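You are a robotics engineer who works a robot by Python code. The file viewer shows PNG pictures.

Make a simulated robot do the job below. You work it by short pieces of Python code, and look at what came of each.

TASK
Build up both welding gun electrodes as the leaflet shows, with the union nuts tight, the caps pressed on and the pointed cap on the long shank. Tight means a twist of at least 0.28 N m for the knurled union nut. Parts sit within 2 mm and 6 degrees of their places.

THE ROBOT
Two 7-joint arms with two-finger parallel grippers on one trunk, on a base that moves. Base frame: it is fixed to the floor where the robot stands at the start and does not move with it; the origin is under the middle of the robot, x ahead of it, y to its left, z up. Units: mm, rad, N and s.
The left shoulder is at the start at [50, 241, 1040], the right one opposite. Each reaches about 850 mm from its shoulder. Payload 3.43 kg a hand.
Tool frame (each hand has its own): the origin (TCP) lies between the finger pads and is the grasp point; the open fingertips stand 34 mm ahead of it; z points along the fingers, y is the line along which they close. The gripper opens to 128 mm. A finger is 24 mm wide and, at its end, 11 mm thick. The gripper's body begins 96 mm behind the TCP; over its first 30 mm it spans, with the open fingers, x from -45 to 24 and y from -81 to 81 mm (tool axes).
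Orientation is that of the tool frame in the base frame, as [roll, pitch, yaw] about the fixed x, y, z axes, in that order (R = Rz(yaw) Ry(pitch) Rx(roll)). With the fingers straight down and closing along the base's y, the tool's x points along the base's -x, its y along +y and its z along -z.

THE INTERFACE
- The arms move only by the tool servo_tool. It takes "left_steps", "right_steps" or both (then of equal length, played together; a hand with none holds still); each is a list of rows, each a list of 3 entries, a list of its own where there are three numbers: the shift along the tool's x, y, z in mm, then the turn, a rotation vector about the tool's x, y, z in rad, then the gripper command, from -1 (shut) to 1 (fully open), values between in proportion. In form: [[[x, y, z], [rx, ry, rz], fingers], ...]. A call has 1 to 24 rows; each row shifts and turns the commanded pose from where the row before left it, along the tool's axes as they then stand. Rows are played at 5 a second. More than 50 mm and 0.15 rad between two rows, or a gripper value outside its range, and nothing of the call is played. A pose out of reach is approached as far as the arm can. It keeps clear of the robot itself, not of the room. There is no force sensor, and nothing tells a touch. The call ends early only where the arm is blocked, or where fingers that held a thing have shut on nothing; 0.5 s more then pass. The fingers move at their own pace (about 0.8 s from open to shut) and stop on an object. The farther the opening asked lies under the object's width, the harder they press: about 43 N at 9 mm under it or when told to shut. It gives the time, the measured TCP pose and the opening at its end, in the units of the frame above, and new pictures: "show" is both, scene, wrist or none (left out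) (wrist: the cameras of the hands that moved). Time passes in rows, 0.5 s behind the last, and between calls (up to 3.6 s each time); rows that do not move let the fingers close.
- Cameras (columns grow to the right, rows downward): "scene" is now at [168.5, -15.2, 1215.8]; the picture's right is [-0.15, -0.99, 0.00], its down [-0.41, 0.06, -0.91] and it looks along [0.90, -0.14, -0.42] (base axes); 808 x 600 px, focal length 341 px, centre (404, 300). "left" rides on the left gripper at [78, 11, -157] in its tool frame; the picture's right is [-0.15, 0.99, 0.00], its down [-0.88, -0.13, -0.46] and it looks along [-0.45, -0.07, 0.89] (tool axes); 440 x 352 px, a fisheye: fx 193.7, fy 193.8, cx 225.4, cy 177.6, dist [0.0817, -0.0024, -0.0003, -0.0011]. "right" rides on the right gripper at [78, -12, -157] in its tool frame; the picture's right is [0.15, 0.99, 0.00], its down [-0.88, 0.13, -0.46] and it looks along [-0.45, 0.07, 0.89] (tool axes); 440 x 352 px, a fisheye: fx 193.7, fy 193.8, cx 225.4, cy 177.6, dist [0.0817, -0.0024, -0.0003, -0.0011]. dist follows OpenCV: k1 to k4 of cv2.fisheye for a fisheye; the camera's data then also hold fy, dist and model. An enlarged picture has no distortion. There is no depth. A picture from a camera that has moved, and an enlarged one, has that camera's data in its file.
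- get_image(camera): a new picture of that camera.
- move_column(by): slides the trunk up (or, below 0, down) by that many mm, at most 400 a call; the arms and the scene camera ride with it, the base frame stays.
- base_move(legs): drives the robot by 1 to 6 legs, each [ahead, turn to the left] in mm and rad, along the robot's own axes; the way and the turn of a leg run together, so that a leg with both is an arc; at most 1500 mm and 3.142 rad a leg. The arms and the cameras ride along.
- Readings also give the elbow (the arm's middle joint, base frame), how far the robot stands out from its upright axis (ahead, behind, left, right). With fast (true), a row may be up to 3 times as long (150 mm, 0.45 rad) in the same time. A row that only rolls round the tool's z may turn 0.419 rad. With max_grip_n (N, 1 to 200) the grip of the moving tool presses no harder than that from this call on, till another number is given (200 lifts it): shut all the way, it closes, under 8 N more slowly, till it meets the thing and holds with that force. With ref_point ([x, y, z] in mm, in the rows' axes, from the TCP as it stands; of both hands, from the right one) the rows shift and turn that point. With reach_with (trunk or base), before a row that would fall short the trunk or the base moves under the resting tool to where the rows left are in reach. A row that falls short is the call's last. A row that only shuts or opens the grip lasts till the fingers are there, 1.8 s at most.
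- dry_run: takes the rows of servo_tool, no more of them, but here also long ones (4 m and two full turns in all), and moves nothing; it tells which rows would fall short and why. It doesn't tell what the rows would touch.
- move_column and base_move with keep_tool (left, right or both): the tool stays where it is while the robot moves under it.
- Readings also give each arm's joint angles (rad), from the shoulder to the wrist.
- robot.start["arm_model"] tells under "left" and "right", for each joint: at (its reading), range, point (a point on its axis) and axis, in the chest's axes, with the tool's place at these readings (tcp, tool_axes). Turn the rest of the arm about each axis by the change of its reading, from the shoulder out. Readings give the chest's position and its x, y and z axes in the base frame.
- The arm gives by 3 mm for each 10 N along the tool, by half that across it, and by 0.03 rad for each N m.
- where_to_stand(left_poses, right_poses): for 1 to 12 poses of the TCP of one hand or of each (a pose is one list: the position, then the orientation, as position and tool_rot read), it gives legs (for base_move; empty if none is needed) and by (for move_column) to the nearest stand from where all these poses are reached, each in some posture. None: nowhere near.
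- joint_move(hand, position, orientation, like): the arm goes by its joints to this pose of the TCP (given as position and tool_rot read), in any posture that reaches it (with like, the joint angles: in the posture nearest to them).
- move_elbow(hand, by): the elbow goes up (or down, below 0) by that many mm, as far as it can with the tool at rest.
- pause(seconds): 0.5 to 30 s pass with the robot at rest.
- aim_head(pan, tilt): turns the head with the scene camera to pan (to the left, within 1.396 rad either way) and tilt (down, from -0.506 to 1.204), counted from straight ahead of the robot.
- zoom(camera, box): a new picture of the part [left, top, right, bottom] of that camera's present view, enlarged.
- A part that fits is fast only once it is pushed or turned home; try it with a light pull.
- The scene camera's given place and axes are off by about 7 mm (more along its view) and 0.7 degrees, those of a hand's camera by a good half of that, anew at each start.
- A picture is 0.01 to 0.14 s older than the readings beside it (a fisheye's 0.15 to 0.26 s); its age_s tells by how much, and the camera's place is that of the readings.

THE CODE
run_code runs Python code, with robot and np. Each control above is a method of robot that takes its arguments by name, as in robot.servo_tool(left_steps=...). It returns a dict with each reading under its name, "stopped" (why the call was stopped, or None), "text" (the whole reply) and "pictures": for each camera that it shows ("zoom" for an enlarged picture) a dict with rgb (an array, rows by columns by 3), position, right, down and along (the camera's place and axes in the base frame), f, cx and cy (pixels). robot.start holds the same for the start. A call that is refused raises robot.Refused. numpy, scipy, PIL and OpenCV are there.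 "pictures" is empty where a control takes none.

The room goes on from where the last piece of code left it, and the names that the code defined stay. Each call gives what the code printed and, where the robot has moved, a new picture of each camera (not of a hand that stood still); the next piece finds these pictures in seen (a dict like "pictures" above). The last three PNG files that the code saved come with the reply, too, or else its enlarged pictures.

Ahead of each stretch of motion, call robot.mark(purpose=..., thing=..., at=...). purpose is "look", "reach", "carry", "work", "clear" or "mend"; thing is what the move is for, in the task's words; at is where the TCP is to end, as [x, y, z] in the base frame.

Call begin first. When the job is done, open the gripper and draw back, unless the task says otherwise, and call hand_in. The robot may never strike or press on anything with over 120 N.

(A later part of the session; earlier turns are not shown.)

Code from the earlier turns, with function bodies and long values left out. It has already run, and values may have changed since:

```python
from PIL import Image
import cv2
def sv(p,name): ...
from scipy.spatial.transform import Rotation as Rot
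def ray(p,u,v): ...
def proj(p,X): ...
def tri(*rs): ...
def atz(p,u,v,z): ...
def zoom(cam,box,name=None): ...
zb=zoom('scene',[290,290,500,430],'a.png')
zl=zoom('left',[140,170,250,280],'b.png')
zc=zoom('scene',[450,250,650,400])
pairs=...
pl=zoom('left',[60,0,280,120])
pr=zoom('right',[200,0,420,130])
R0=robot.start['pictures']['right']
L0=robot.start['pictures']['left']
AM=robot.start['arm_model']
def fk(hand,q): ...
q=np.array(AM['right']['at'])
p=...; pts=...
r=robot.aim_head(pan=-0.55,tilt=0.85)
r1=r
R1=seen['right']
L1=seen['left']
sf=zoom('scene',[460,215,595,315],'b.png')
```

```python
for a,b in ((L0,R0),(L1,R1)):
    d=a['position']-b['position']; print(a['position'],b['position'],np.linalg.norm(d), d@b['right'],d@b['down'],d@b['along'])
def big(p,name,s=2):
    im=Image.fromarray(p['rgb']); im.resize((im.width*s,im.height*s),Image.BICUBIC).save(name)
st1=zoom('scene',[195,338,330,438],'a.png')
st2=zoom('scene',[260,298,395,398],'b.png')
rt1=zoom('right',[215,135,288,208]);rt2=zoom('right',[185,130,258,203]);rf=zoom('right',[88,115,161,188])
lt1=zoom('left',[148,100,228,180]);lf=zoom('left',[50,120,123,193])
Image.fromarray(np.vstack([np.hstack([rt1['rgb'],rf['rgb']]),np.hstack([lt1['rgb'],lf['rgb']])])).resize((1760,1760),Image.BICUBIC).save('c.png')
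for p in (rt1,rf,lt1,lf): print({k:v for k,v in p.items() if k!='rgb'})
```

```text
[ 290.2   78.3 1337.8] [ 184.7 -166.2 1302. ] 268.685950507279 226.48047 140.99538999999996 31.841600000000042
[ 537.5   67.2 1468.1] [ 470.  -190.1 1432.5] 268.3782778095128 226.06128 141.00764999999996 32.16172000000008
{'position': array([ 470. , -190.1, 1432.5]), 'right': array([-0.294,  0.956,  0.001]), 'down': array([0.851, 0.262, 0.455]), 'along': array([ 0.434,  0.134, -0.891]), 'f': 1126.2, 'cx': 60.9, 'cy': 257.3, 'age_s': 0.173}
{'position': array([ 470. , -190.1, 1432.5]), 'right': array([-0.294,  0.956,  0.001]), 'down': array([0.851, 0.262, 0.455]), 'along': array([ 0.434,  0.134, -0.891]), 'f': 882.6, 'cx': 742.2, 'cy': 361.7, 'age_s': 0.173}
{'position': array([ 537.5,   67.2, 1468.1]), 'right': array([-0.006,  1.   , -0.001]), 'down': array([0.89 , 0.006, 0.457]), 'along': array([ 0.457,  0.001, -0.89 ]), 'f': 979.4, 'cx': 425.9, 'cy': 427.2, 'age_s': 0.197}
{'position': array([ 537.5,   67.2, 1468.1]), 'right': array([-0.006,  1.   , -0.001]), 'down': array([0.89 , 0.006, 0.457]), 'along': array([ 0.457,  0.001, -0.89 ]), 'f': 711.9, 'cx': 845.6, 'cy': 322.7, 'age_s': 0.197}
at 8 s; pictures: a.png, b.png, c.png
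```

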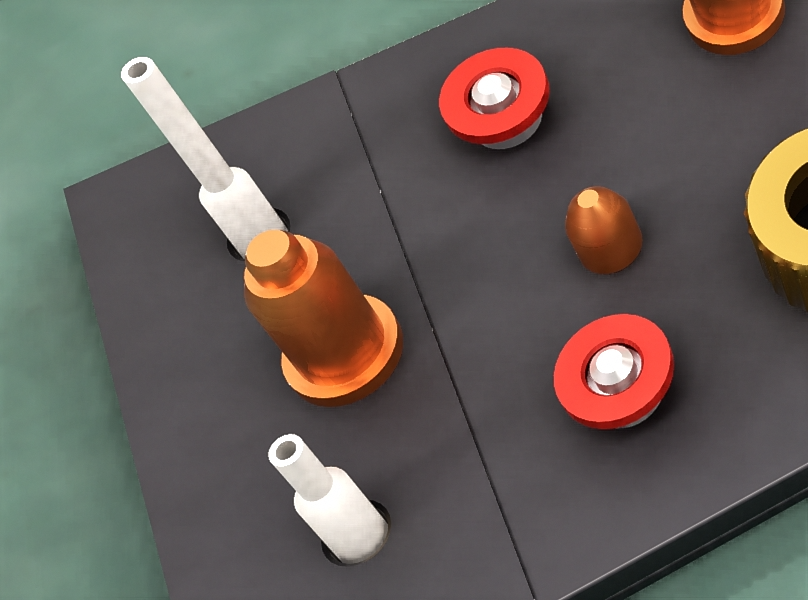

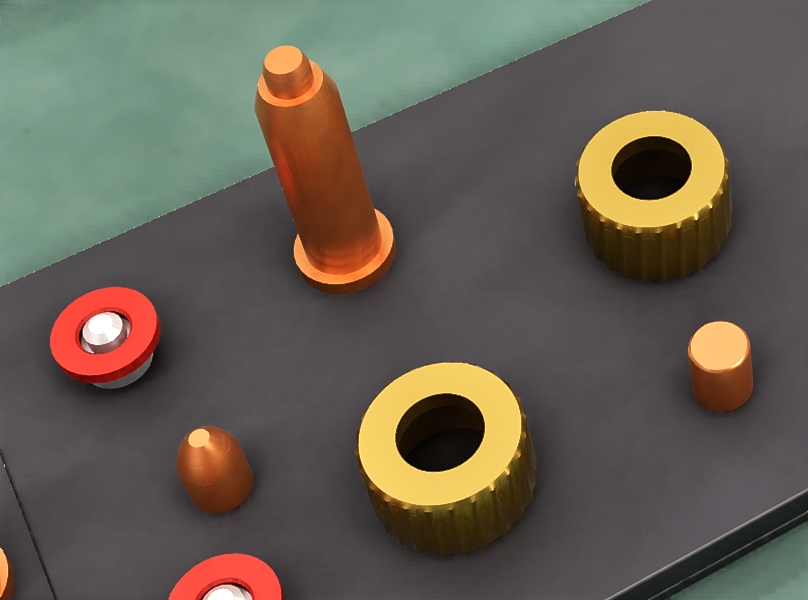

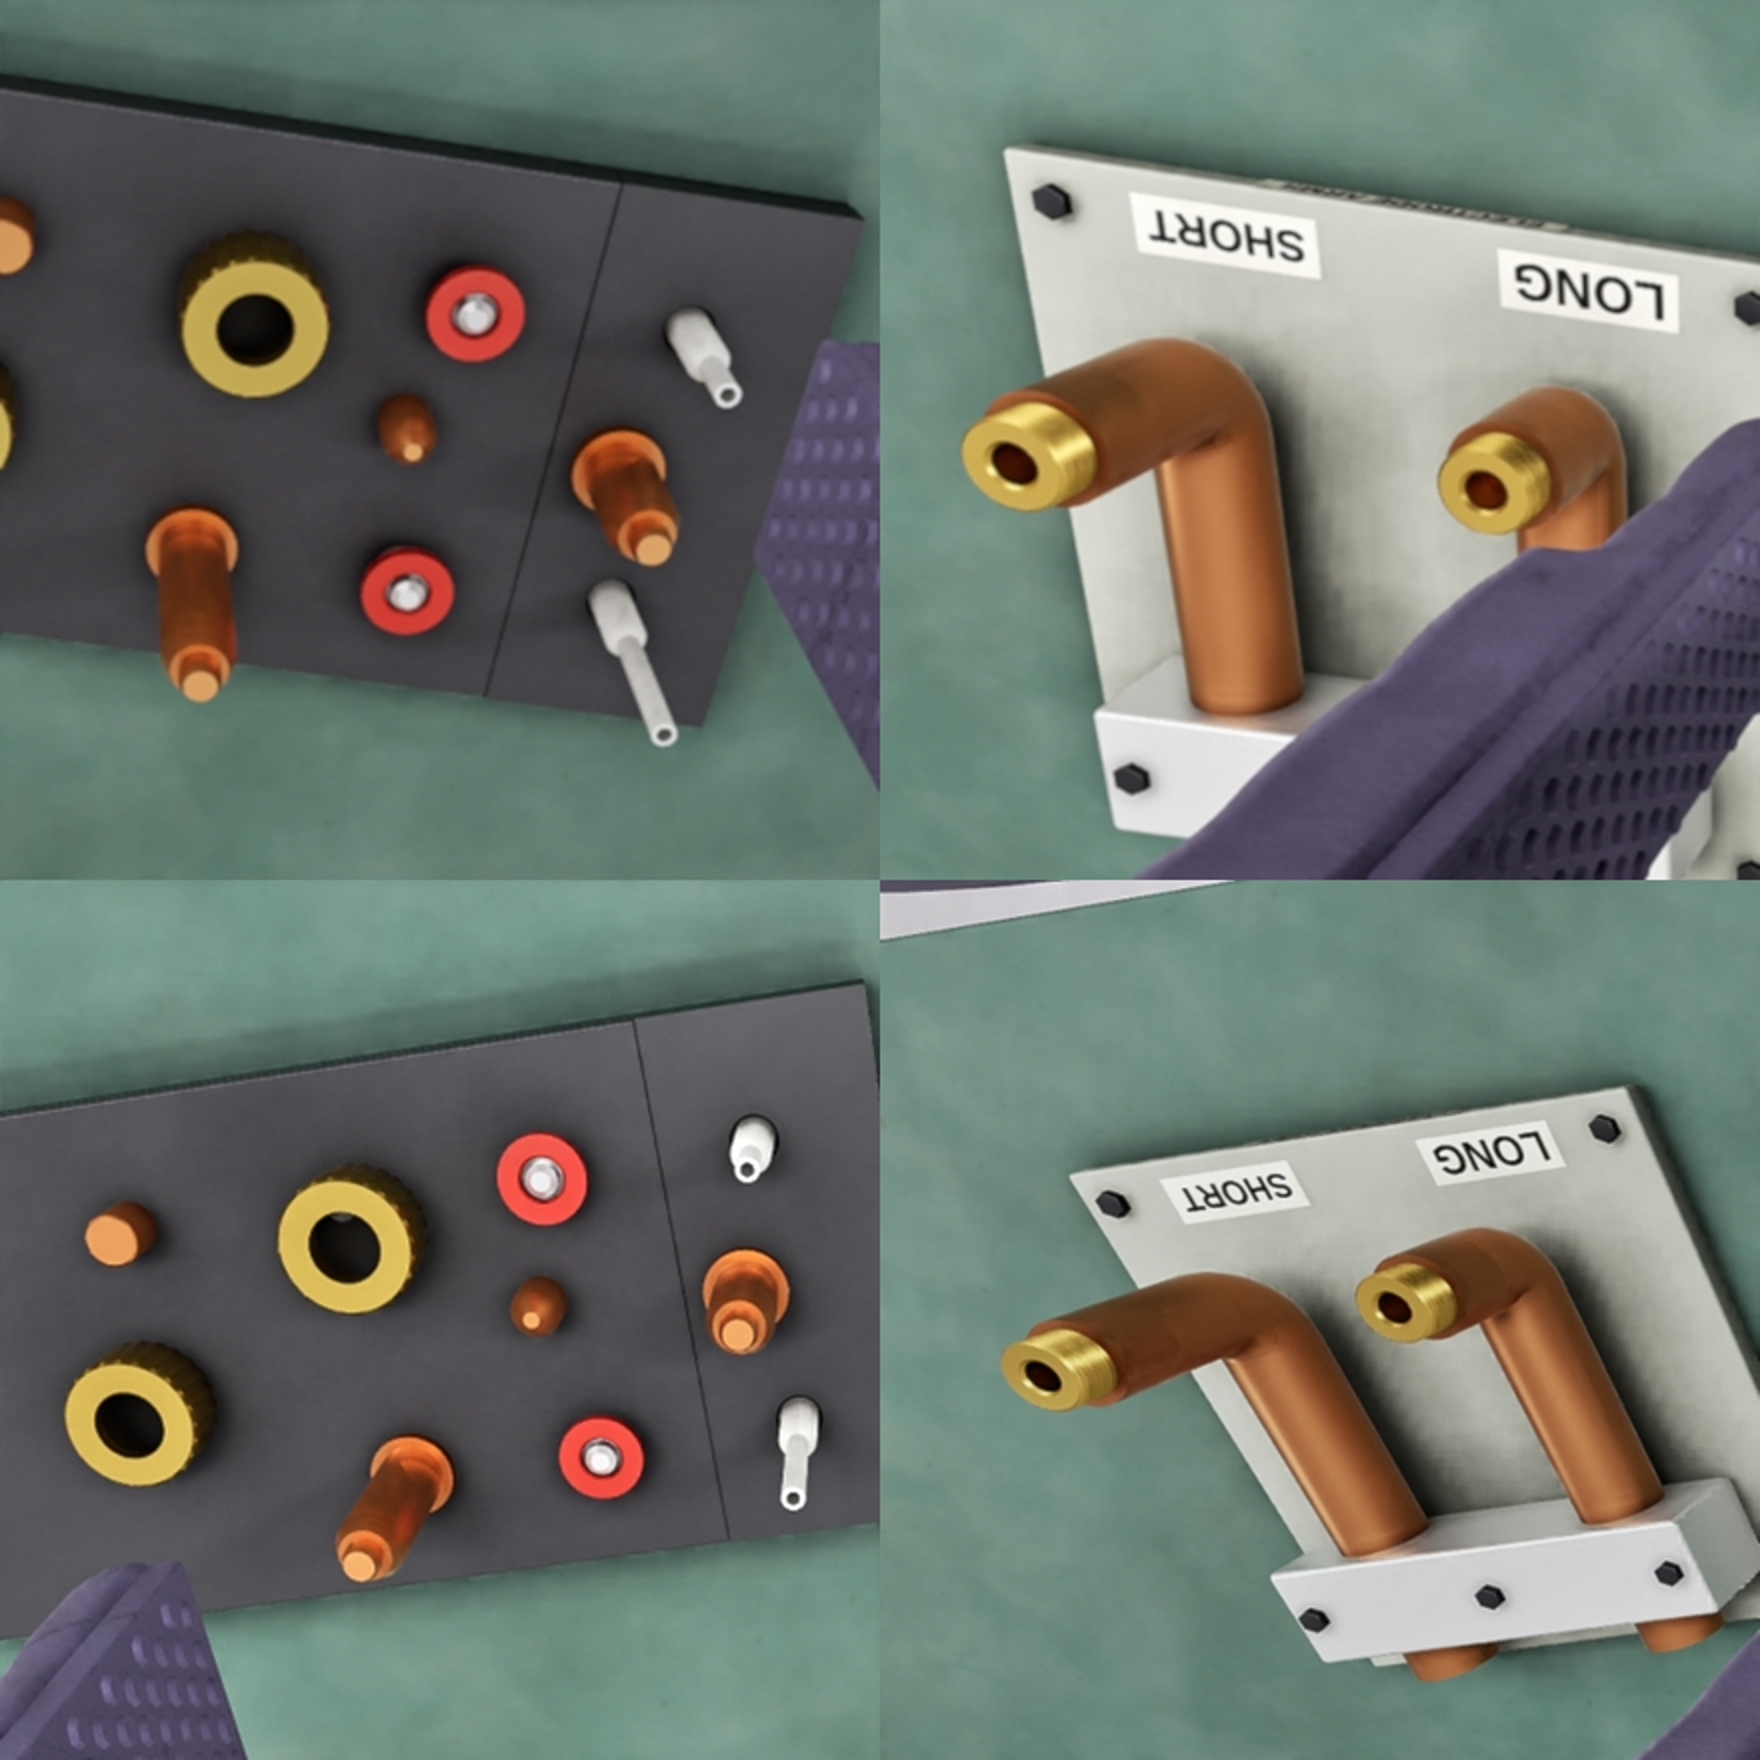

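```python
rfa=zoom('right',[120,125,193,198]);rfb=zoom('right',[250,120,323,193])
Image.fromarray(np.hstack([rfa['rgb'],rfb['rgb']])).resize((1760,880),Image.BICUBIC).save('a.png')
sfa=zoom('scene',[240,100,375,200],'b.png');sfb=zoom('scene',[500,30,635,130],'c.png')
```

```text
at 8 s; pictures: a.png, b.png, c.png
```

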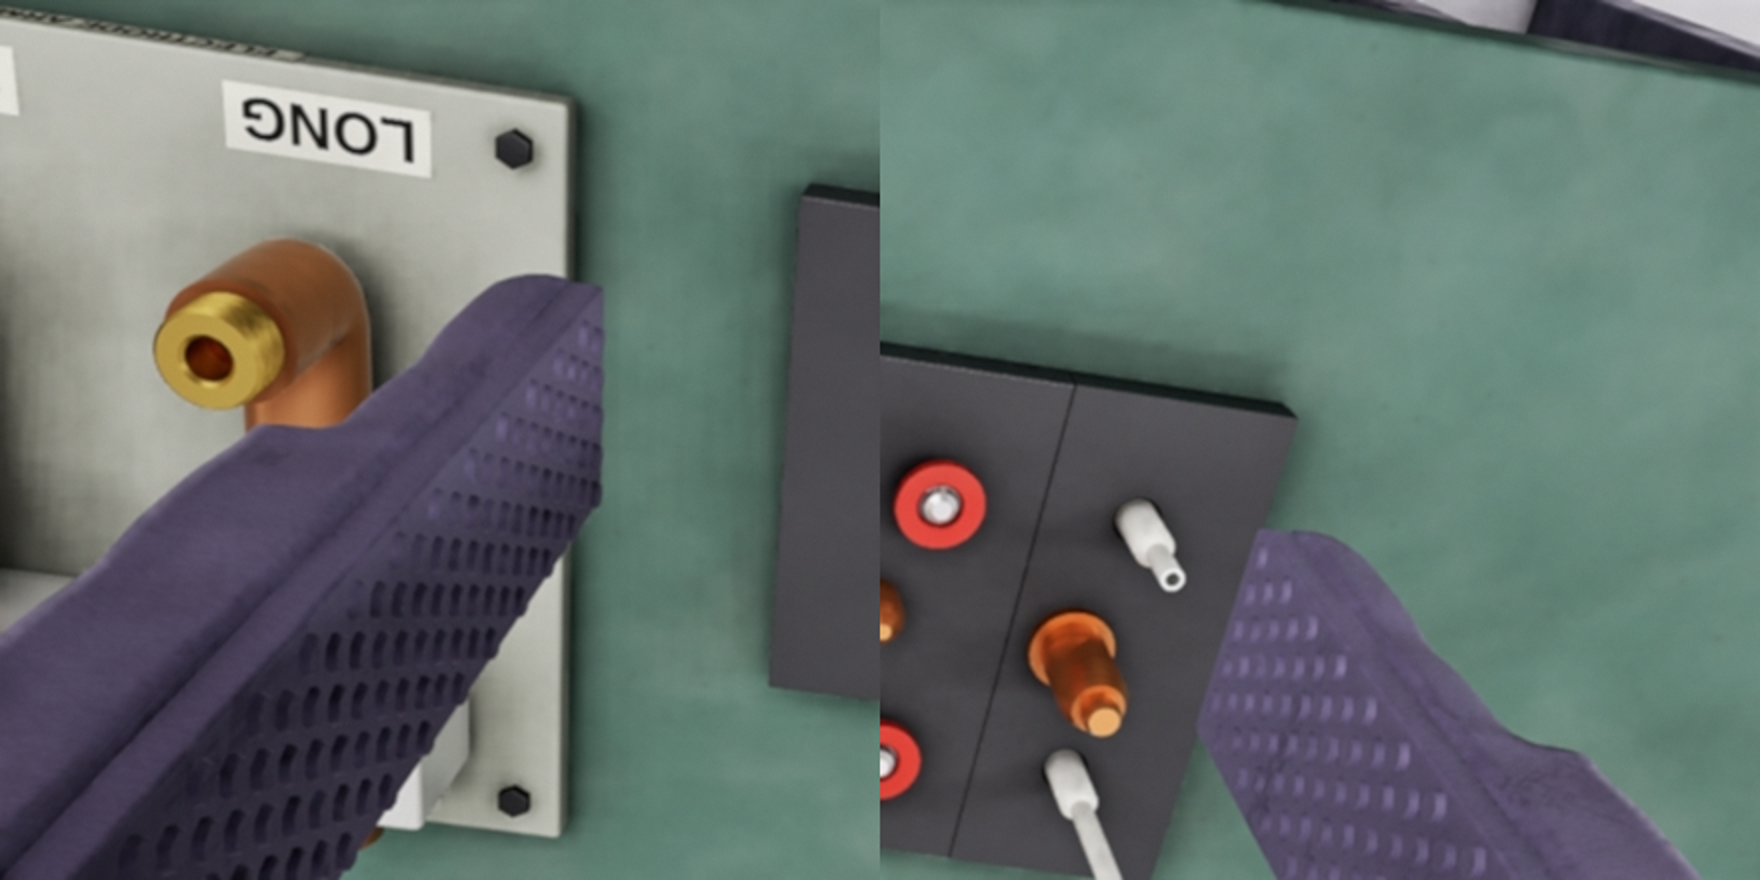

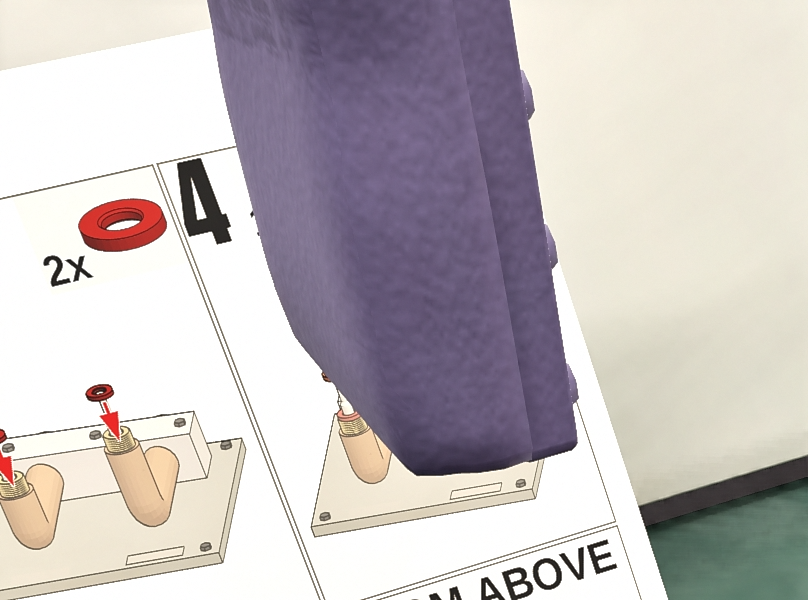

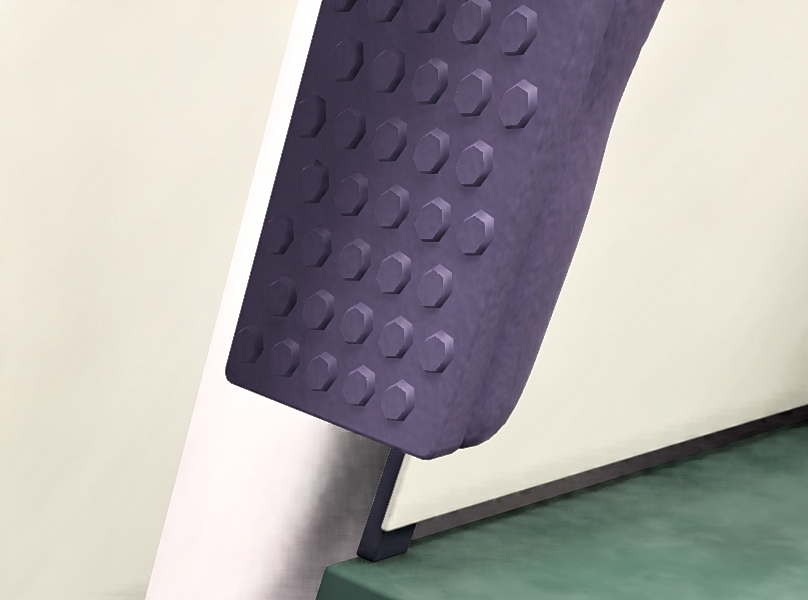

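```python
from scipy.optimize import least_squares
from scipy.ndimage import map_coordinates, gaussian_filter
def orth(M):
    U,_,Vt=np.linalg.svd(M); return U@Vt
def camR(p): return orth(np.stack([p['right'],p['down'],p['along']],1))
MR=orth(np.array([[0.1465,0.9892,0],[-0.8803,0.1304,-0.456],[-0.451,0.0668,0.890]]).T); MT=np.array([78.3,-11.8,-156.8])
def toolof(p):
    R=camR(p)@MR.T; return np.array(p['position'])-R@MT, R
CAL={c:np.zeros(6) for c in ('scene','left','right')}
def cor(p,cam,c=None):
    c=CAL[cam] if c is None else c
    R=camR(p); q=dict(p); q['position']=np.array(p['position'])+R@c[:3]
    R2=R@Rot.from_rotvec(c[3:]).as_matrix(); q['right'],q['down'],q['along']=R2.T
    return q
def fitcirc(p,uv,z,r,sr=4,arc=(0,360),n=72,fixr=False,it=3,draw=None):
    img=gaussian_filter(p['rgb'].astype(float),(0.7,0.7,0)); C=atz(p,*uv,z)
    v=C[:2]-p['position'][:2]; a0=np.arctan2(v[1],v[0])
    arcs=arc if isinstance(arc,list) else [arc]
    th=a0+np.radians(np.concatenate([np.linspace(a,b,n//len(arcs),endpoint=False) for a,b in arcs])); D=np.stack([np.cos(th),np.sin(th),0*th],1)
    for k in range(it):
        P=proj(p,C+r*D); T=proj(p,C+r*D+0.01*np.stack([-D[:,1],D[:,0],D[:,2]],1))-P; N=np.stack([T[:,1],-T[:,0]],1);N/=np.linalg.norm(N,axis=1)[:,None]
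        s=np.arange(-sr,sr+.01,0.1) if k==0 else np.arange(-min(sr,2),min(sr,2)+.01,0.1)
        Q=P[:,None]+s[None,:,None]*N[:,None]
        def smp(Q): return np.stack([map_coordinates(img[...,c],[Q[...,1]-.5,Q[...,0]-.5],order=3,mode='nearest') for c in range(3)],-1)
        g=np.linalg.norm(smp(Q+.5*N[:,None])-smp(Q-.5*N[:,None]),axis=-1)
        E=P+s[g.argmax(1)][:,None]*N
        W=np.array([atz(p,*e,z)[:2] for e in E])
        o=least_squares(lambda x:np.linalg.norm(W-x[:2],axis=1)-(r if fixr else x[2]),[C[0],C[1],r],loss='cauchy',f_scale=0.15)
        C=np.array([o.x[0],o.x[1],z]); r=r if fixr else o.x[2]
    if draw is not None: draw.append((C,r))
    return proj(p,C),r,float(np.median(abs(o.fun)))
OBS=[]  # name, cam, pic, uv, sigma
FOBS=[] # tool-frame point, tool pose, cam, pic, uv, sigma mm
LM={}
man={'tubeL':[(st1,137.5,70),(rt1,332,367),(lt1,396.5,309)],'tubeS':[(st1,286,450),(rt1,364,197),(lt1,373.5,144.5)],
'shankS':[(st1,268,246),(rt1,326.5,275),(lt1,369,227.5)],'shankL':[(st2,283,59),(rt1,100,342.5),(lt1,179.5,343)],
'seal1':[(st1,613,368),(rt1,237.5,157),(lt1,271,149.5)],'seal2':[(st1,493,92),(rt1,203.5,296.5),(lt1,300.5,289.5)],
'capP':[(st1,588,198.5),(rt1,206.5,226),(lt1,265.5,220)],'capF':[(st2,720,346),(lt1,55.5,179.5)],
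'nut1':[(st2,440,433),(rt1,127.5,164.5),(lt1,172.5,183)],'nut2':[(st2,651,168),(lt1,64.5,272)],
'postL':[(sf,262,307),(rf,303,244),(lf,255.5,213.5)],'postS':[(sf,602,79),(rf,65,231),(lf,81.5,247)]}
RAD={'tubeL':3.5,'tubeS':3.5,'shankS':4.8,'shankL':4.8,'seal1':14,'seal2':14,'capP':2.6,'capF':7.3,'nut1':20,'nut2':20,'postL':14,'postS':14}
camof=lambda p:'scene' if p['rgb'].shape[1]==808 else ('left' if p['position'][1]>50 else 'right')
for k,l in man.items():
    LM[k]=tri(*[ray(p,u,v) for p,u,v in l])[0]
    for p,u,v in l: OBS.append([k,camof(p),p,np.array([u,v],float),0.7])
tp=toolof(R1); print(tp[0],r1['right_position'])
g=64.4
FOBS=[([12,-g,34],tp,'right',rfa,(301.5,143.5),.5),([-12,-g,34],tp,'right',rfa,(301,251),.5),([12,g,34],tp,'right',rfb,(189.5,264.5),.5),([-12,g,34],tp,'right',rfb,(158,364),.5),
([12,g,34],tp,'scene',sfa,(578,449),.7),([12,-g,34],tp,'scene',sfb,(427,462),.7),([-12,-g,34],tp,'scene',sfb,(224,380),.7)]
for X,(t,R),cam,p,uv,s in FOBS: print(X,proj(p,t+R@X),uv)
def BA(verbose=True):
    ks=list(LM); cams=['scene','left','right']
    def res(x):
        cal={c:x[6*i:6*i+6] for i,c in enumerate(cams)}; L={k:x[18+3*i:21+3*i] for i,k in enumerate(ks)}
        out=[];cache={}
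        def cp(p,cam):
            if id(p) not in cache: cache[id(p)]=cor(p,cam,cal[cam])
            return cache[id(p)]
        for k,cam,p,uv,s in OBS: out+=list((proj(cp(p,cam),L[k])-uv)/s)
        for X,(t,R),cam,p,uv,s in FOBS:
            W=t+R@(L[X] if isinstance(X,str) else X); out+=list((proj(cp(p,cam),W)-uv)*((W-p['position'])@p['along'])/p['f']/s)
        for c,sc in zip(cams,(1,.6,.6)): out+=list(cal[c]/(sc*np.array([4,4,6,.007,.007,.007])))
        return np.array(out)
    x0=np.concatenate([CAL[c] for c in cams]+[LM[k] for k in ks])
    o=least_squares(res,x0,x_scale='jac',loss='soft_l1',f_scale=2)
    cov=np.sqrt(np.diag(np.linalg.inv(o.jac.T@o.jac)))
    for i,c in enumerate(cams): CAL[c]=o.x[6*i:6*i+6]; print(c,CAL[c][:3],CAL[c][3:]*1000,'+-',cov[6*i:6*i+3],cov[6*i+3:6*i+6]*1000)
    for i,k in enumerate(ks):
        LM[k]=o.x[18+3*i:21+3*i]; print(k,LM[k],'+-',cov[18+3*i:21+3*i].round(1),[ (ob[1][0],round(float(np.linalg.norm(o.fun[2*j:2*j+2])*ob[4]),1)) for j,ob in enumerate(OBS) if ob[0]==k])
    print('fing',o.fun[2*len(OBS):-18].round(1))
BA()
```

```text
[ 545.356 -166.577 1275.578] [545.5, -165.3, 1275.4]
[12, -64.4, 34] [291.207 130.046] (301.5, 143.5)
[-12, -64.4, 34] [290.666 243.632] (301, 251)
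[12, 64.4, 34] [199.811 250.089] (189.5, 264.5)
[-12, 64.4, 34] [166.231 356.379] (158, 364)
[12, 64.4, 34] [687.937 463.777] (578, 449)
[12, -64.4, 34] [515.068 470.872] (427, 462)
[-12, -64.4, 34] [296.642 385.515] (224, 380)
scene [ 6.007  1.137 -0.372] [1.517 2.861 3.697] +- [0.738 0.922 0.837] [3.706 2.97  2.629]
left [ 1.392 -1.348  8.059] [0.906 0.494 2.122] +- [1.785 1.87  1.958] [3.194 3.004 2.491]
right [-0.448 -1.533 -6.234] [ 0.419  2.053 -4.544] +- [0.797 0.732 0.764] [3.133 3.253 2.37 ]
tubeL [742.599  52.045 910.706] +- [2.5 1.9 3.9] [('s', 0.0), ('r', 0.2), ('l', 0.2)]
tubeS [653.072  38.679 880.813] +- [1.9 1.8 4.1] [('s', 0.1), ('r', 0.2), ('l', 0.3)]
shankS [699.894  35.25  888.483] +- [2.2 1.8 4.1] [('s', 0.2), ('r', 0.2), ('l', 0.5)]
shankL [761.43  -77.08  918.804] +- [2.5 1.2 3.6] [('s', 0.1), ('r', 0.5), ('l', 0.3)]
seal1 [662.703 -25.823 847.912] +- [2.  1.4 4.5] [('s', 0.0), ('r', 0.2), ('l', 0.1)]
seal2 [752.502 -12.419 847.622] +- [2.7 1.6 4.7] [('s', 0.2), ('r', 0.2), ('l', 0.5)]
capP [703.554 -30.439 858.68 ] +- [2.3 1.4 4.4] [('s', 0.2), ('r', 0.5), ('l', 0.2)]
capF [ 679.943 -158.615  854.979] +- [2.2 1.3 4.4] [('s', 0.1), ('l', 0.3)]
nut1 [680.82  -85.533 859.708] +- [2.1 1.2 4.2] [('s', 0.1), ('r', 0.6), ('l', 0.4)]
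nut2 [ 736.958 -160.255  860.683] +- [2.6 1.3 4.5] [('s', 0.1), ('l', 0.3)]
postL [ 720.37  -394.475  921.758] +- [2.3 2.5 3.6] [('s', 0.4), ('r', 0.4), ('l', 1.3)]
postS [ 739.037 -514.705  950.107] +- [2.8 3.6 3.7] [('s', 0.3), ('r', 0.1), ('l', 0.9)]
fing [ 0.1 -0.4 -0.3  0.4  0.3 -0.8 -0.2  0.4  0.5  0.3  0.2 -0.  -1.  -0.2]
at 8 s; pictures: none, as the robot has not moved
```

```python
for k,(a,b) in pairs.items():
    if k in LM:
        OBS.append([k,'scene',zb,np.array(a,float),0.7]); OBS.append([k,'left',zl,np.array(b,float)/2,0.7])
OBS.append(['tubeL','scene',zb,np.array([104.5,159.5]),0.7]);OBS.append(['shankL','scene',zb,np.array([365.5,109.]),0.7]);OBS.append(['postS','scene',zc,np.array([602.,146]),0.7])
def refine(obs,sr=3):
    for ob in obs:
        k,cam,p,uv,s=ob
        if k not in RAD: continue
        u,r_,e=fitcirc(cor(p,cam),uv,LM[k][2],RAD[k],sr=sr)
        print(k,cam,(u-uv).round(1),round(r_,2),round(e,3)); ob.append(u)
refine(OBS)
```

```text
tubeL scene [0.2 0.1] 3.64 0.043
tubeL right [0.2 0.5] 1.8 0.006
tubeL left [0.2 1.9] 2.82 0.2
tubeS scene [-0.1  0.4] 3.64 0.025
tubeS right [0.1 0.8] 3.71 0.057
tubeS left [-0.5  2. ] 2.78 0.179
shankS scene [-0.2  2.1] 4.64 0.024
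shankS right [0.3 0.2] 4.75 0.055
shankS left [ 0.  -0.1] 4.57 0.058
shankL scene [0.4 0.8] 4.65 0.027
shankL right [0.2 0.8] 4.7 0.055
shankL left [-0.1  0.3] 4.67 0.053
seal1 scene [-0.7 -1.1] 13.63 0.025
seal1 right [0.4 1.1] 13.71 0.003
seal1 left [-0.   0.5] 13.68 0.003
seal2 scene [-0.4 -1. ] 13.66 0.026
seal2 right [0.4 0.7] 13.74 0.002
seal2 left [ 0.1 -0.1] 13.69 0.002
capP scene [0.1 0.3] 2.57 0.025
capP right [0.  0.2] 2.61 0.03
capP left [0.2 0.2] 2.55 0.006
capF scene [-0.8 -0.5] 7.33 0.054
capF left [0.2 0.8] 7.67 0.113
nut1 scene [ 0.2 -0.9] 19.94 0.025
nut1 right [0.2 0.6] 20.06 0.001
nut1 left [-0.1  1. ] 20.03 0.048
nut2 scene [ 0.7 -0.2] 19.88 0.032
nut2 left [0.2 0.9] 20.01 0.007
postL scene [ 1.8 -0.6] 13.23 0.04
postL right [-1.6  2.4] 13.62 0.131
postL left [1.8 0.9] 14.36 0.202
postS scene [-0.  -0.2] 13.27 0.039
postS right [0.7 2.2] 13.29 0.067
postS left [-1.5  2. ] 13.27 0.082
tubeS scene [0.  0.9] 3.84 0.115
tubeS left [-0.1 -0.2] 3.82 0.096
shankS scene [0.3 0.4] 4.73 0.079
shankS left [-0.4  0.7] 4.72 0.007
seal1 scene [0.5 1.9] 13.75 0.059
seal1 left [0.  0.6] 13.69 0.078
seal2 scene [0.2 2.1] 13.84 0.081
seal2 left [0.5 0.2] 13.69 0.001
capP scene [-1.1  0.8] 2.6 0.12
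capP left [-0.5 -0.3] 2.69 0.06
capF scene [0.  1.5] 8.0 0.116
capF left [-0.3  0.5] 7.86 0.103
nut1 scene [-0.4  1.2] 20.13 0.108
nut1 left [0.3 0.2] 20.12 0.09
nut2 scene [0.  0.5] 20.17 0.143
nut2 left [0.3 0.3] 20.12 0.106
tubeL scene [1.1 0.8] 3.06 0.51
shankL scene [-0.1  0.3] 4.55 0.101
postS scene [0.3 0.5] 14.33 0.222
at 8 s; pictures: none, as the robot has not moved
```

```python
RAD.update(tubeL=3.68,tubeS=3.68,shankS=4.67,shankL=4.67,seal1=13.7,seal2=13.7,postL=13.25,postS=13.25)
for ob in OBS:
    del ob[5:]
    k,cam,p,uv,s=ob
    u,r_,e=fitcirc(cor(p,cam),uv,LM[k][2],RAD[k],sr=3)
    if (abs(r_-RAD[k])<0.25 and e<0.15) or e<0.01: ob[3]=u; ob[4]=0.3 if cam!='scene' else 0.4
    else: ob[3]=uv+[0,.5]; ob[4]=1.0
    if p is zb or p is zl or p is zc: ob[4]*=2
BA()
```

```text
scene [ 6.552  0.728 -0.886] [-0.588 -1.392  2.694] +- [0.493 0.674 0.515] [1.615 1.276 1.007]
left [-0.217 -2.91   6.655] [0.054 6.414 0.933] +- [1.056 1.401 0.724] [2.173 1.346 0.698]
right [-1.448 -1.279 -7.262] [ 1.457  6.809 -5.127] +- [0.489 0.43  0.641] [1.165 1.393 0.883]
tubeL [741.292  53.897 911.679] +- [0.8 0.7 1. ] [('s', 0.0), ('r', 0.2), ('l', 0.2), ('s', 1.2)]
tubeS [651.689  40.307 882.063] +- [0.4 0.7 0.6] [('s', 0.1), ('r', 0.1), ('l', 0.1), ('s', 0.6), ('l', 0.2)]
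shankS [698.242  37.15  889.369] +- [0.4 0.7 0.6] [('s', 0.0), ('r', 0.1), ('l', 0.2), ('s', 0.4), ('l', 0.2)]
shankL [760.58  -75.13  919.093] +- [0.5 0.6 0.7] [('s', 0.0), ('r', 0.1), ('l', 0.3), ('s', 0.5)]
seal1 [661.479 -23.986 849.729] +- [0.4 0.6 0.7] [('s', 0.0), ('r', 0.1), ('l', 0.2), ('s', 0.5), ('l', 0.1)]
seal2 [750.902 -10.362 849.455] +- [0.5 0.7 0.8] [('s', 0.0), ('r', 0.0), ('l', 0.1), ('s', 0.3), ('l', 0.2)]
capP [702.35  -28.507 859.569] +- [0.5 0.6 0.7] [('s', 0.1), ('r', 0.0), ('l', 0.1), ('s', 0.4), ('l', 0.2)]
capF [ 679.31  -156.444  855.897] +- [0.8 0.6 1.3] [('s', 0.0), ('l', 0.4), ('s', 0.7), ('l', 0.9)]
nut1 [680.076 -83.731 860.527] +- [0.5 0.6 0.7] [('s', 0.0), ('r', 0.0), ('l', 0.0), ('s', 0.3), ('l', 0.3)]
nut2 [ 737.038 -158.424  860.142] +- [0.5 0.6 0.9] [('s', 0.0), ('l', 0.1), ('s', 0.7), ('l', 0.3)]
postL [ 720.821 -393.084  921.123] +- [1.1 1.2 1.6] [('s', 0.0), ('r', 1.1), ('l', 0.6)]
postS [ 740.613 -513.595  948.621] +- [0.9 1.4 1.5] [('s', 0.1), ('r', 0.1), ('l', 0.1), ('s', 3.1)]
fing [ 0.7 -0.3  0.1  0.4 -0.5 -0.6 -1.   0.4  0.7  0.7  0.7  0.1 -0.4 -0.1]
at 8 s; pictures: none, as the robot has not moved
```

```python
from PIL import ImageDraw
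def side(p,cam,C,z0,z1,w=22,s=8,grid=True,circs=()):
    q=cor(p,cam); v=np.array(C[:2])-q['position'][:2]; v/=np.linalg.norm(v); lat=np.array([v[1],-v[0],0])
    a=(np.arange(2*w*s)+.5)/s-w; zz=z1-(np.arange(int((z1-z0)*s))+.5)/s
    X=np.array([C[0],C[1],0])+a[None,:,None]*lat+zz[:,None,None]*np.array([0,0,1.])
    uv=proj(q,X.reshape(-1,3)).reshape(len(zz),len(a),2).astype(np.float32)-.5
    im=Image.fromarray(cv2.remap(p['rgb'],uv[...,0],uv[...,1],cv2.INTER_CUBIC)); d=ImageDraw.Draw(im,'RGBA')
    if grid:
        for z in range(int(np.ceil(z0/5)*5),int(z1),5):
            d.line([(0,(z1-z)*s),(2*w*s,(z1-z)*s)],fill=(0,255,255,70)); d.text((1,(z1-z)*s-10),str(z),fill=(0,0,255,255))
        for x in range(-(w//5)*5,w,5): d.line([((x+w)*s,0),((x+w)*s,im.height)],fill=(0,255,255,160 if x==0 else 50))
    for Cc,r in circs:
        th=np.linspace(0,2*np.pi,60); P=np.array(Cc)+r*np.stack([np.cos(th),np.sin(th),0*th],1); D=P-q['position']; n=np.array([*v,0])
        W=q['position']+D*(((np.array([C[0],C[1],0])-q['position'])@n)/(D@n))[:,None]
        for x,y in zip(((W-[C[0],C[1],0])@lat+w)*s,(z1-W[:,2])*s): d.ellipse([x-1.2,y-1.2,x+.2,y+.2],fill=(0,255,0,255))
    return np.array(im)
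def save(ims,name):
    h=max(i.shape[0] for i in ims); Image.fromarray(np.hstack([np.pad(i,((0,h-i.shape[0]),(0,4),(0,0))) for i in ims])).save(name)
save([side(zb,'scene',LM[k],820,925,w=18,s=9) for k in ('tubeS','tubeL','shankS','shankL')],'a.png')
save([side(zb,'scene',LM[k],818,875,w=w,s=12) for k,w in (('seal1',17),('capP',12),('capF',12),('nut1',24))],'b.png')
save([side(sf,'scene',LM[k],LM[k][2]-35,LM[k][2]+18,w=20,s=12) for k in ('postL','postS')]+[side(zc,'scene',LM['postS'],LM['postS'][2]-35,LM['postS'][2]+18,w=20,s=12)],'c.png')
```

```text
at 8 s; pictures: a.png, b.png, c.png
```

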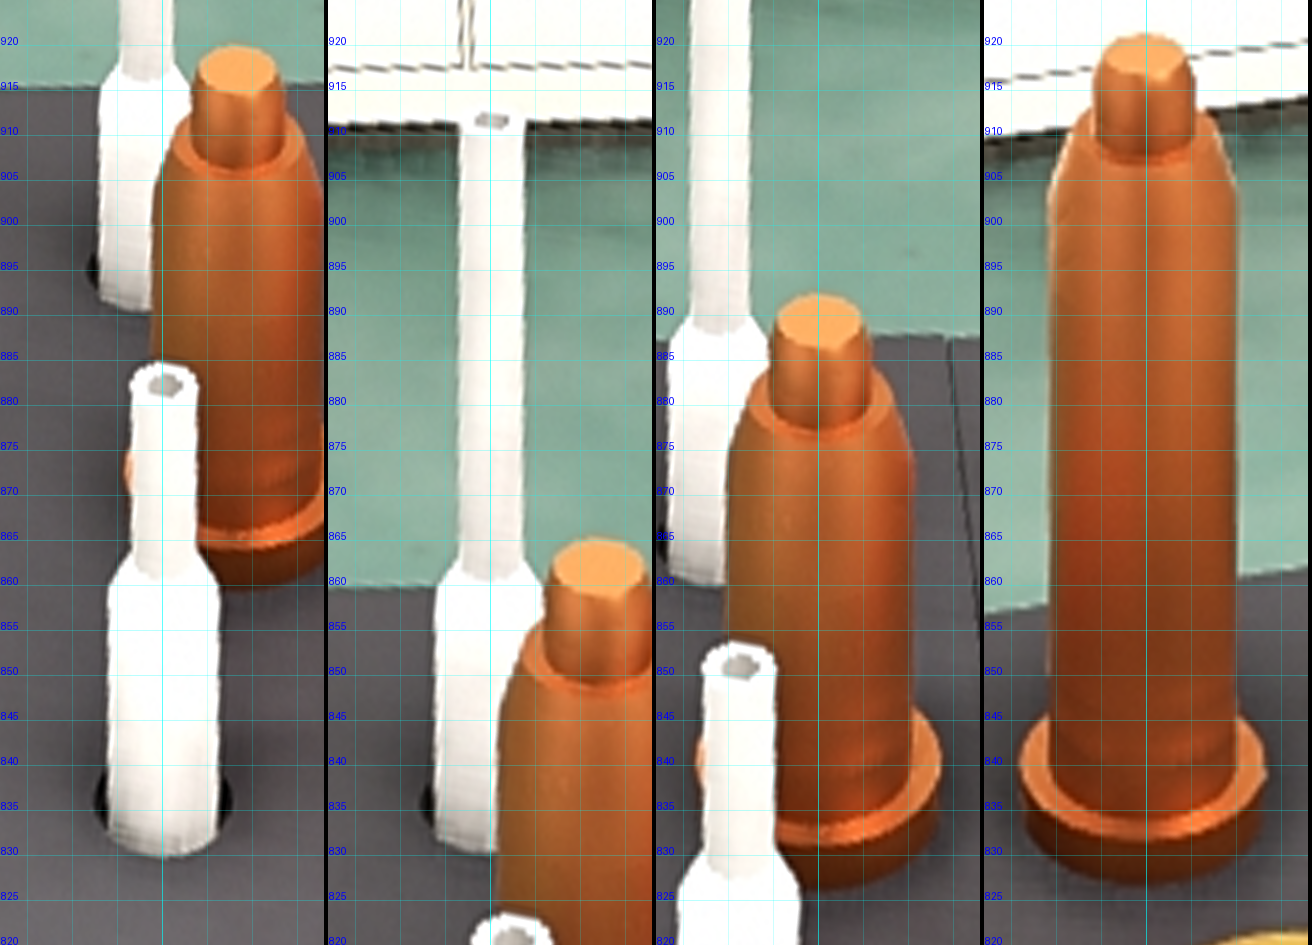

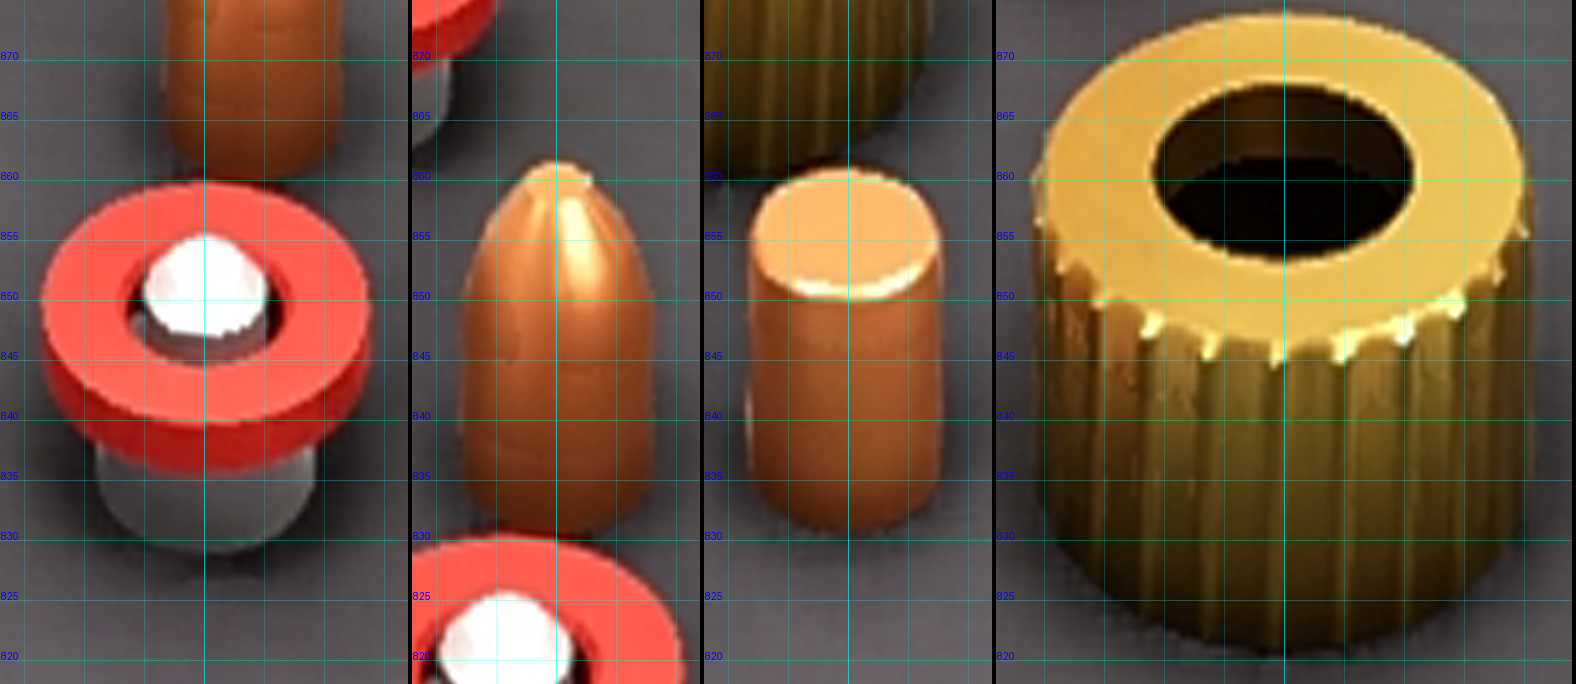

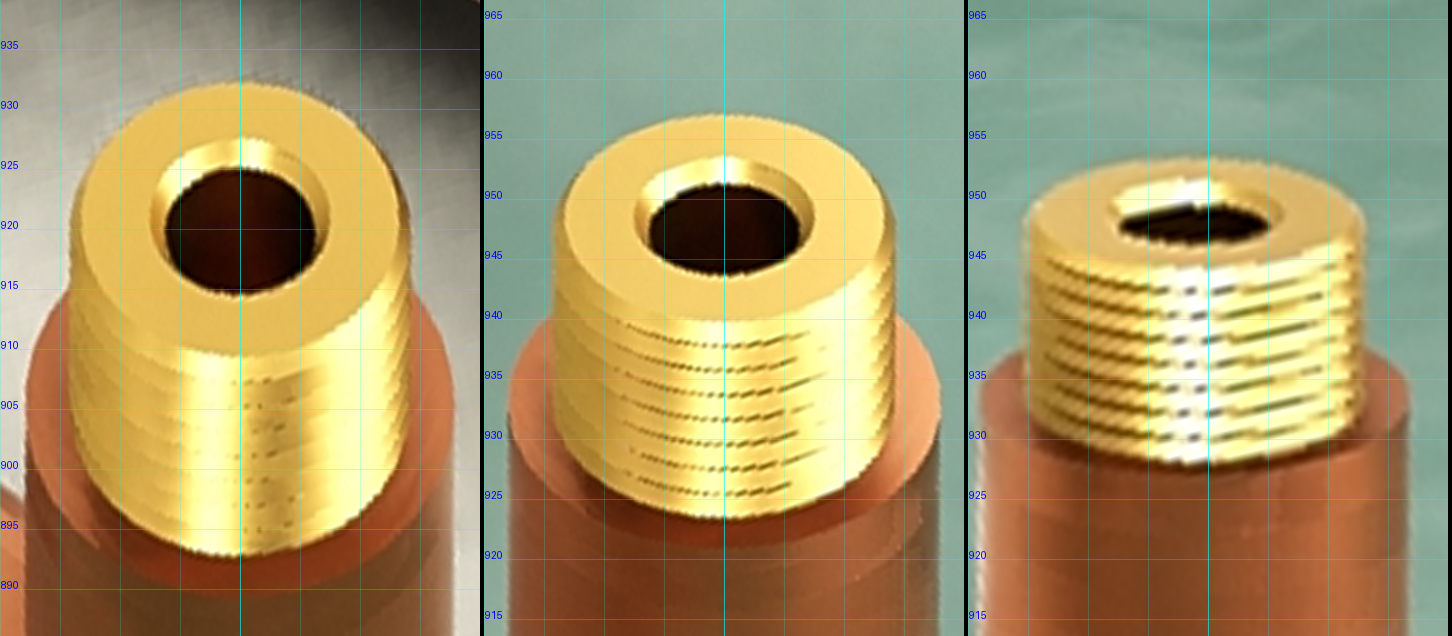

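```python
def Rpsi(psi): return Rot.from_euler('xyz',[np.pi,0,np.pi+psi]).as_matrix()
def pose():
    return toolof(robot.get_image(camera='right')['pictures']['right'])
def G(gap): return float(np.clip(gap/64-1,-1,1))
def smooth(pts,rad):
    pts=[np.array(p,float) for p in pts]; out=[pts[0]]
    rad=rad if isinstance(rad,(list,tuple)) else [rad]*len(pts)
    for i in range(1,len(pts)-1):
        a,b,c=pts[i-1:i+2]; la,lc=np.linalg.norm(a-b),np.linalg.norm(c-b)
        A=b+(a-b)/la*min(rad[i-1],la*(0.5 if i>1 else 1)); C=b+(c-b)/lc*min(rad[i-1],lc*(0.5 if i<len(pts)-2 else 1))
        out+=[(1-t)**2*A+2*t*(1-t)*b+t*t*C for t in np.linspace(0,1,15)]
    out.append(pts[-1]); return np.array(out)
def mkrows(p0,Ra,wps,Rb,g0,g1=None,rad=40,vmax=45,acc=12,rotwin=(0,1),gwin=(0,1),nmin=1):
    P=smooth([p0]+list(wps),rad); s=np.r_[0,np.cumsum(np.linalg.norm(np.diff(P,axis=0),axis=1))]; L=max(s[-1],1e-6)
    rv=Rot.from_matrix(Ra.T@Rb).as_rotvec(); g1=g0 if g1 is None else g1
    for n in range(nmin,80):
        v=np.minimum(vmax,acc*np.minimum(np.arange(n)+.6,np.arange(n)[::-1]+.6))
        if v.sum()<L: continue
        f=np.cumsum(v)/v.sum(); fr=np.clip((f-rotwin[0])/(rotwin[1]-rotwin[0]),0,1)
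        if np.diff(np.r_[0,fr]).max()*np.linalg.norm(rv)<0.145: break
    rows=[];p=np.array(p0,float);R=Ra
    for a,b in zip(f,fr):
        q=np.array([np.interp(a*L,s,P[:,i]) for i in range(3)]); Q=Ra@Rot.from_rotvec(rv*b).as_matrix()
        rows.append([(R.T@(q-p)).tolist(),Rot.from_matrix(R.T@Q).as_rotvec().tolist(),G(g0+(g1-g0)*np.clip((a-gwin[0])/(gwin[1]-gwin[0]),0,1))]); p,R=q,Q
    return rows
PSI=0.15
t,R=pose()
tgt=LM['tubeS']+[0,0,34+25]
rr=mkrows(t,R,[tgt+[-15,-30,90],tgt],Rpsi(PSI),128,28,rad=80,vmax=40)
Rl=Rot.from_euler('xyz',r1['left_tool_rot']).as_matrix()
ll=mkrows(np.array(r1['left_position']),Rl,[[580,330,1270]],Rl,128,vmax=40)
ll+=[[[0,0,0],[0,0,0],1]]*(len(rr)-len(ll))
print(len(rr),len(ll))
print(robot.dry_run(left_steps=ll,right_steps=rr)['text'])
# whole workspace
wp=[tgt,LM['tubeS']+[0,0,17],LM['tubeS']+[0,0,160],LM['postS']+[0,0,170],LM['postS']+[0,0,35],LM['postS']+[0,0,170],LM['postL']+[0,0,190],LM['postL']+[0,0,35],LM['tubeL']+[0,0,100],LM['tubeL']+[0,0,-12],LM['capF']+[0,0,20]]
rows=[];p=t
for w in wp: rows.append([(R.T@(w-p)).tolist(),[0,0,0],0]);p=w
print(robot.dry_run(right_steps=rows,left_steps=[[(Rl.T@(np.array([580,330,1270])-r1['left_position'])).tolist(),[0,0,0],1]]+[[[0,0,0],[0,0,0],1]]*(len(rows)-1))['text'])
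```

```text
14 14
right hand would fall short: row 5, 6, 7, 8, 9, 10, 11, 12, 13 (row 5: joint 2 at its end (1 is at the shoulder); short by 38.0 mm and 0.0 rad; another posture of the arm reaches the last pose; with reach_with the robot looks for a place from which the rows are in reach)
right hand would fall short: row 1, 2, 3, 4, 6, 9, 10, 11 (row 1: joint 2 at its end (1 is at the shoulder); short by 305.0 mm and 0.0 rad; another posture of the arm reaches the last pose; with reach_with the robot looks for a place from which the rows are in reach)
at 8 s; pictures: scene
```

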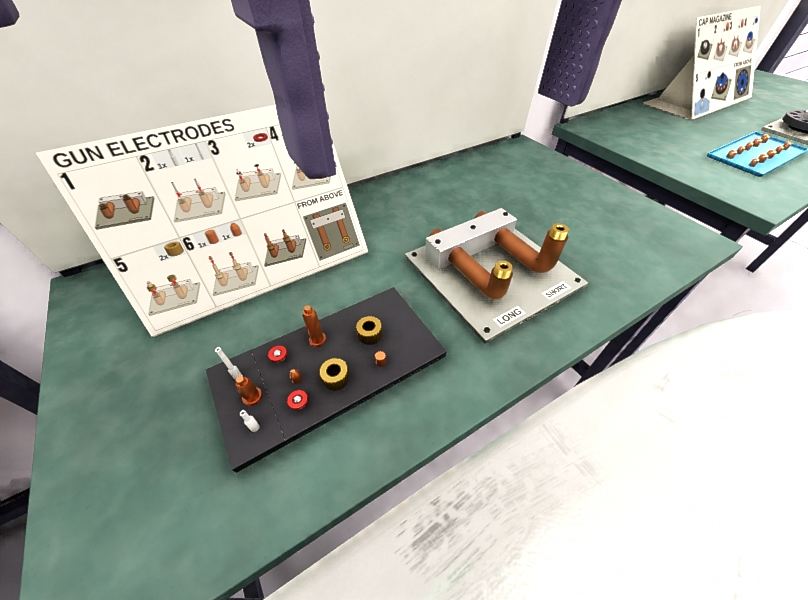

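```python
CH=np.array([262.5,-55,1170.3]); RC=Rot.from_euler('z',0.1512).as_matrix()
rng_=np.array(AM['right']['range'])
def ik(P,Rt,q0,q2=None):
    p=RC.T@(np.array(P)-CH); Rr=RC.T@Rt
    def f(q):
        a,b,_=fk('right',q); return np.r_[a-p,300*Rot.from_matrix(b.T@Rr).as_rotvec(),0.01*(q-q0),0 if q2 is None else 3*(q[1]-q2)]
    o=least_squares(f,np.clip(q0,rng_[:,0]+.01,rng_[:,1]-.01),bounds=rng_.T)
    return o.x,np.linalg.norm(o.fun[:6]),CH+RC@fk('right',o.x)[2][3]
np.random.seed(0)
for i in range(14):
    q,e,el=ik(tgt,Rpsi(PSI),np.random.uniform(*rng_.T))
    if e<1: print(q,el)
for q2 in (0.0,0.2,0.4):
  print('q2',q2)
  for w in wp:
    q,e,el=ik(w,Rpsi(PSI),np.array([1.8,.2,-1.5,1.3,1.3,1.5,-1.]),q2); print(w,q,round(e,1),el)
```

```text
[ 1.486  0.127 -1.457  1.639 -1.648  1.679 -1.637] [ 656.763 -258.666 1146.317]
[ 1.645  0.132 -1.63   1.64   1.64  -1.517  1.505] [ 657.041 -259.903 1191.972]
[ 2.049  0.013 -2.074  1.639 -1.067  1.101 -1.763] [ 622.887 -230.44  1304.447]
[ 1.927  0.07  -1.939  1.639 -1.218  1.227 -1.7  ] [ 638.916 -244.67  1271.839]
[ 1.17   0.034 -1.111  1.64   1.161 -2.007  1.42 ] [ 633.173 -234.919 1057.536]
[ 1.171  0.034 -1.111  1.639 -1.981  2.007 -1.722] [ 633.178 -234.895 1057.561]
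[ 1.17   0.034 -1.111  1.64   1.161 -2.007  1.42 ] [ 633.173 -234.919 1057.536]
[ 1.17   0.034 -1.111  1.64   1.161 -2.007  1.42 ] [ 633.173 -234.919 1057.536]
q2 0.0
[651.689  40.307 941.063] [ 2.073 -0.    -2.1    1.639 -1.035  1.076 -1.778] 0.0 [ 619.131 -227.074 1310.511]
[651.689  40.307 899.063] [ 1.95  -0.    -2.1    1.633 -1.169  1.057 -1.718] 0.0 [ 634.021 -224.803 1275.651]
[ 651.689   40.307 1042.063] [ 2.326 -0.    -2.097  1.577 -0.744  1.192 -1.944] 0.0 [ 575.556 -233.688 1375.486]
[ 740.613 -513.595 1118.621] [ 2.202  1.315 -1.76   1.437 -1.472  2.007 -3.002] 5.2 [ 472.672 -565.291 1224.746]
[ 740.613 -513.595  983.621] [ 1.062  1.415 -0.834  1.589 -1.645  1.805 -3.002] 0.6 [ 454.739 -577.125 1151.542]
[ 740.613 -513.595 1118.621] [ 2.202  1.315 -1.76   1.437 -1.472  2.007 -3.002] 5.2 [ 472.672 -565.291 1224.746]
[ 720.821 -393.084 1111.123] [ 1.946  1.236 -1.459  1.73  -1.36   2.007 -2.592] 0.0 [ 501.615 -552.048 1216.651]
[ 720.821 -393.084  956.123] [ 0.662  1.117 -0.355  1.896 -1.818  2.007 -2.644] 0.0 [ 490.735 -543.003 1069.807]
[ 741.292   53.897 1011.679] [ 1.963 -0.    -1.906  1.205 -1.081  1.423 -2.04 ] 0.0 [ 631.103 -223.592 1282.584]
[741.292  53.897 899.679] [ 1.736 -0.    -1.939  1.234 -1.282  1.287 -1.979] 0.0 [ 648.851 -221.112 1214.322]
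[ 679.31  -156.444  875.897] [ 0.803  0.58  -0.845  2.012 -2.082  2.007 -2.059] 0.0 [ 571.345 -411.011  994.016]
q2 0.2
[651.689  40.307 941.063] [ 1.591  0.133 -1.571  1.639 -1.551  1.572 -1.634] 0.0 [ 657.766 -260.226 1176.469]
[651.689  40.307 899.063] [ 1.471  0.132 -1.571  1.633 -1.671  1.563 -1.64 ] 0.0 [ 656.277 -260.222 1139.355]
[ 651.689   40.307 1042.063] [ 1.871  0.125 -1.571  1.577 -1.273  1.606 -1.683] 0.0 [ 643.931 -259.753 1261.878]
[ 740.613 -513.595 1118.621] [ 2.202  1.315 -1.76   1.437 -1.472  2.007 -3.002] 5.2 [ 472.666 -565.295 1224.739]
[ 740.613 -513.595  983.621] [ 1.083  1.418 -0.859  1.589 -1.641  1.801 -3.002] 0.5 [ 454.498 -577.286 1152.72 ]
[ 740.613 -513.595 1118.621] [ 2.202  1.315 -1.76   1.437 -1.472  2.007 -3.002] 5.2 [ 472.666 -565.295 1224.739]
[ 720.821 -393.084 1111.123] [ 1.946  1.236 -1.459  1.73  -1.36   2.007 -2.592] 0.0 [ 501.609 -552.053 1216.646]
[ 720.821 -393.084  956.123] [ 0.662  1.117 -0.355  1.896 -1.818  2.007 -2.644] 0.0 [ 490.734 -543.006 1069.814]
[ 741.292   53.897 1011.679] [ 1.745  0.037 -1.571  1.205 -1.41   1.639 -1.967] 0.0 [ 649.266 -231.311 1224.205]
[741.292  53.897 899.679] [ 1.493  0.046 -1.571  1.234 -1.643  1.541 -1.951] 0.0 [ 653.457 -233.402 1146.031]
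[ 679.31  -156.444  875.897] [ 0.803  0.58  -0.845  2.012 -2.082  2.007 -2.059] 0.0 [ 571.344 -411.016  994.018]
q2 0.4
[651.689  40.307 941.063] [ 1.59   0.133 -1.571  1.639 -1.551  1.572 -1.634] 0.0 [ 657.769 -260.235 1176.377]
[651.689  40.307 899.063] [ 1.47   0.132 -1.571  1.633 -1.671  1.564 -1.64 ] 0.0 [ 656.267 -260.233 1139.251]
[ 651.689   40.307 1042.063] [ 1.87   0.125 -1.571  1.577 -1.273  1.606 -1.683] 0.0 [ 643.951 -259.759 1261.814]
[ 740.613 -513.595 1118.621] [ 2.201  1.315 -1.76   1.437 -1.472  2.007 -3.002] 5.2 [ 472.661 -565.298 1224.732]
[ 740.613 -513.595  983.621] [ 1.107  1.421 -0.887  1.589 -1.636  1.796 -3.002] 0.4 [ 454.234 -577.458 1154.033]
[ 740.613 -513.595 1118.621] [ 2.201  1.315 -1.76   1.437 -1.472  2.007 -3.002] 5.2 [ 472.661 -565.298 1224.732]
[ 720.821 -393.084 1111.123] [ 1.946  1.236 -1.459  1.73  -1.36   2.007 -2.592] 0.0 [ 501.604 -552.057 1216.641]
[ 720.821 -393.084  956.123] [ 0.662  1.117 -0.355  1.896 -1.818  2.007 -2.644] 0.0 [ 490.733 -543.009 1069.82 ]
[ 741.292   53.897 1011.679] [ 1.745  0.037 -1.571  1.205 -1.41   1.639 -1.967] 0.0 [ 649.273 -231.323 1224.177]
[741.292  53.897 899.679] [ 1.492  0.046 -1.571  1.234 -1.643  1.541 -1.951] 0.0 [ 653.456 -233.414 1145.991]
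[ 679.31  -156.444  875.897] [ 0.803  0.58  -0.845  2.012 -2.082  2.007 -2.059] 0.0 [ 571.343 -411.021  994.021]
at 8 s; pictures: none, as the robot has not moved
```

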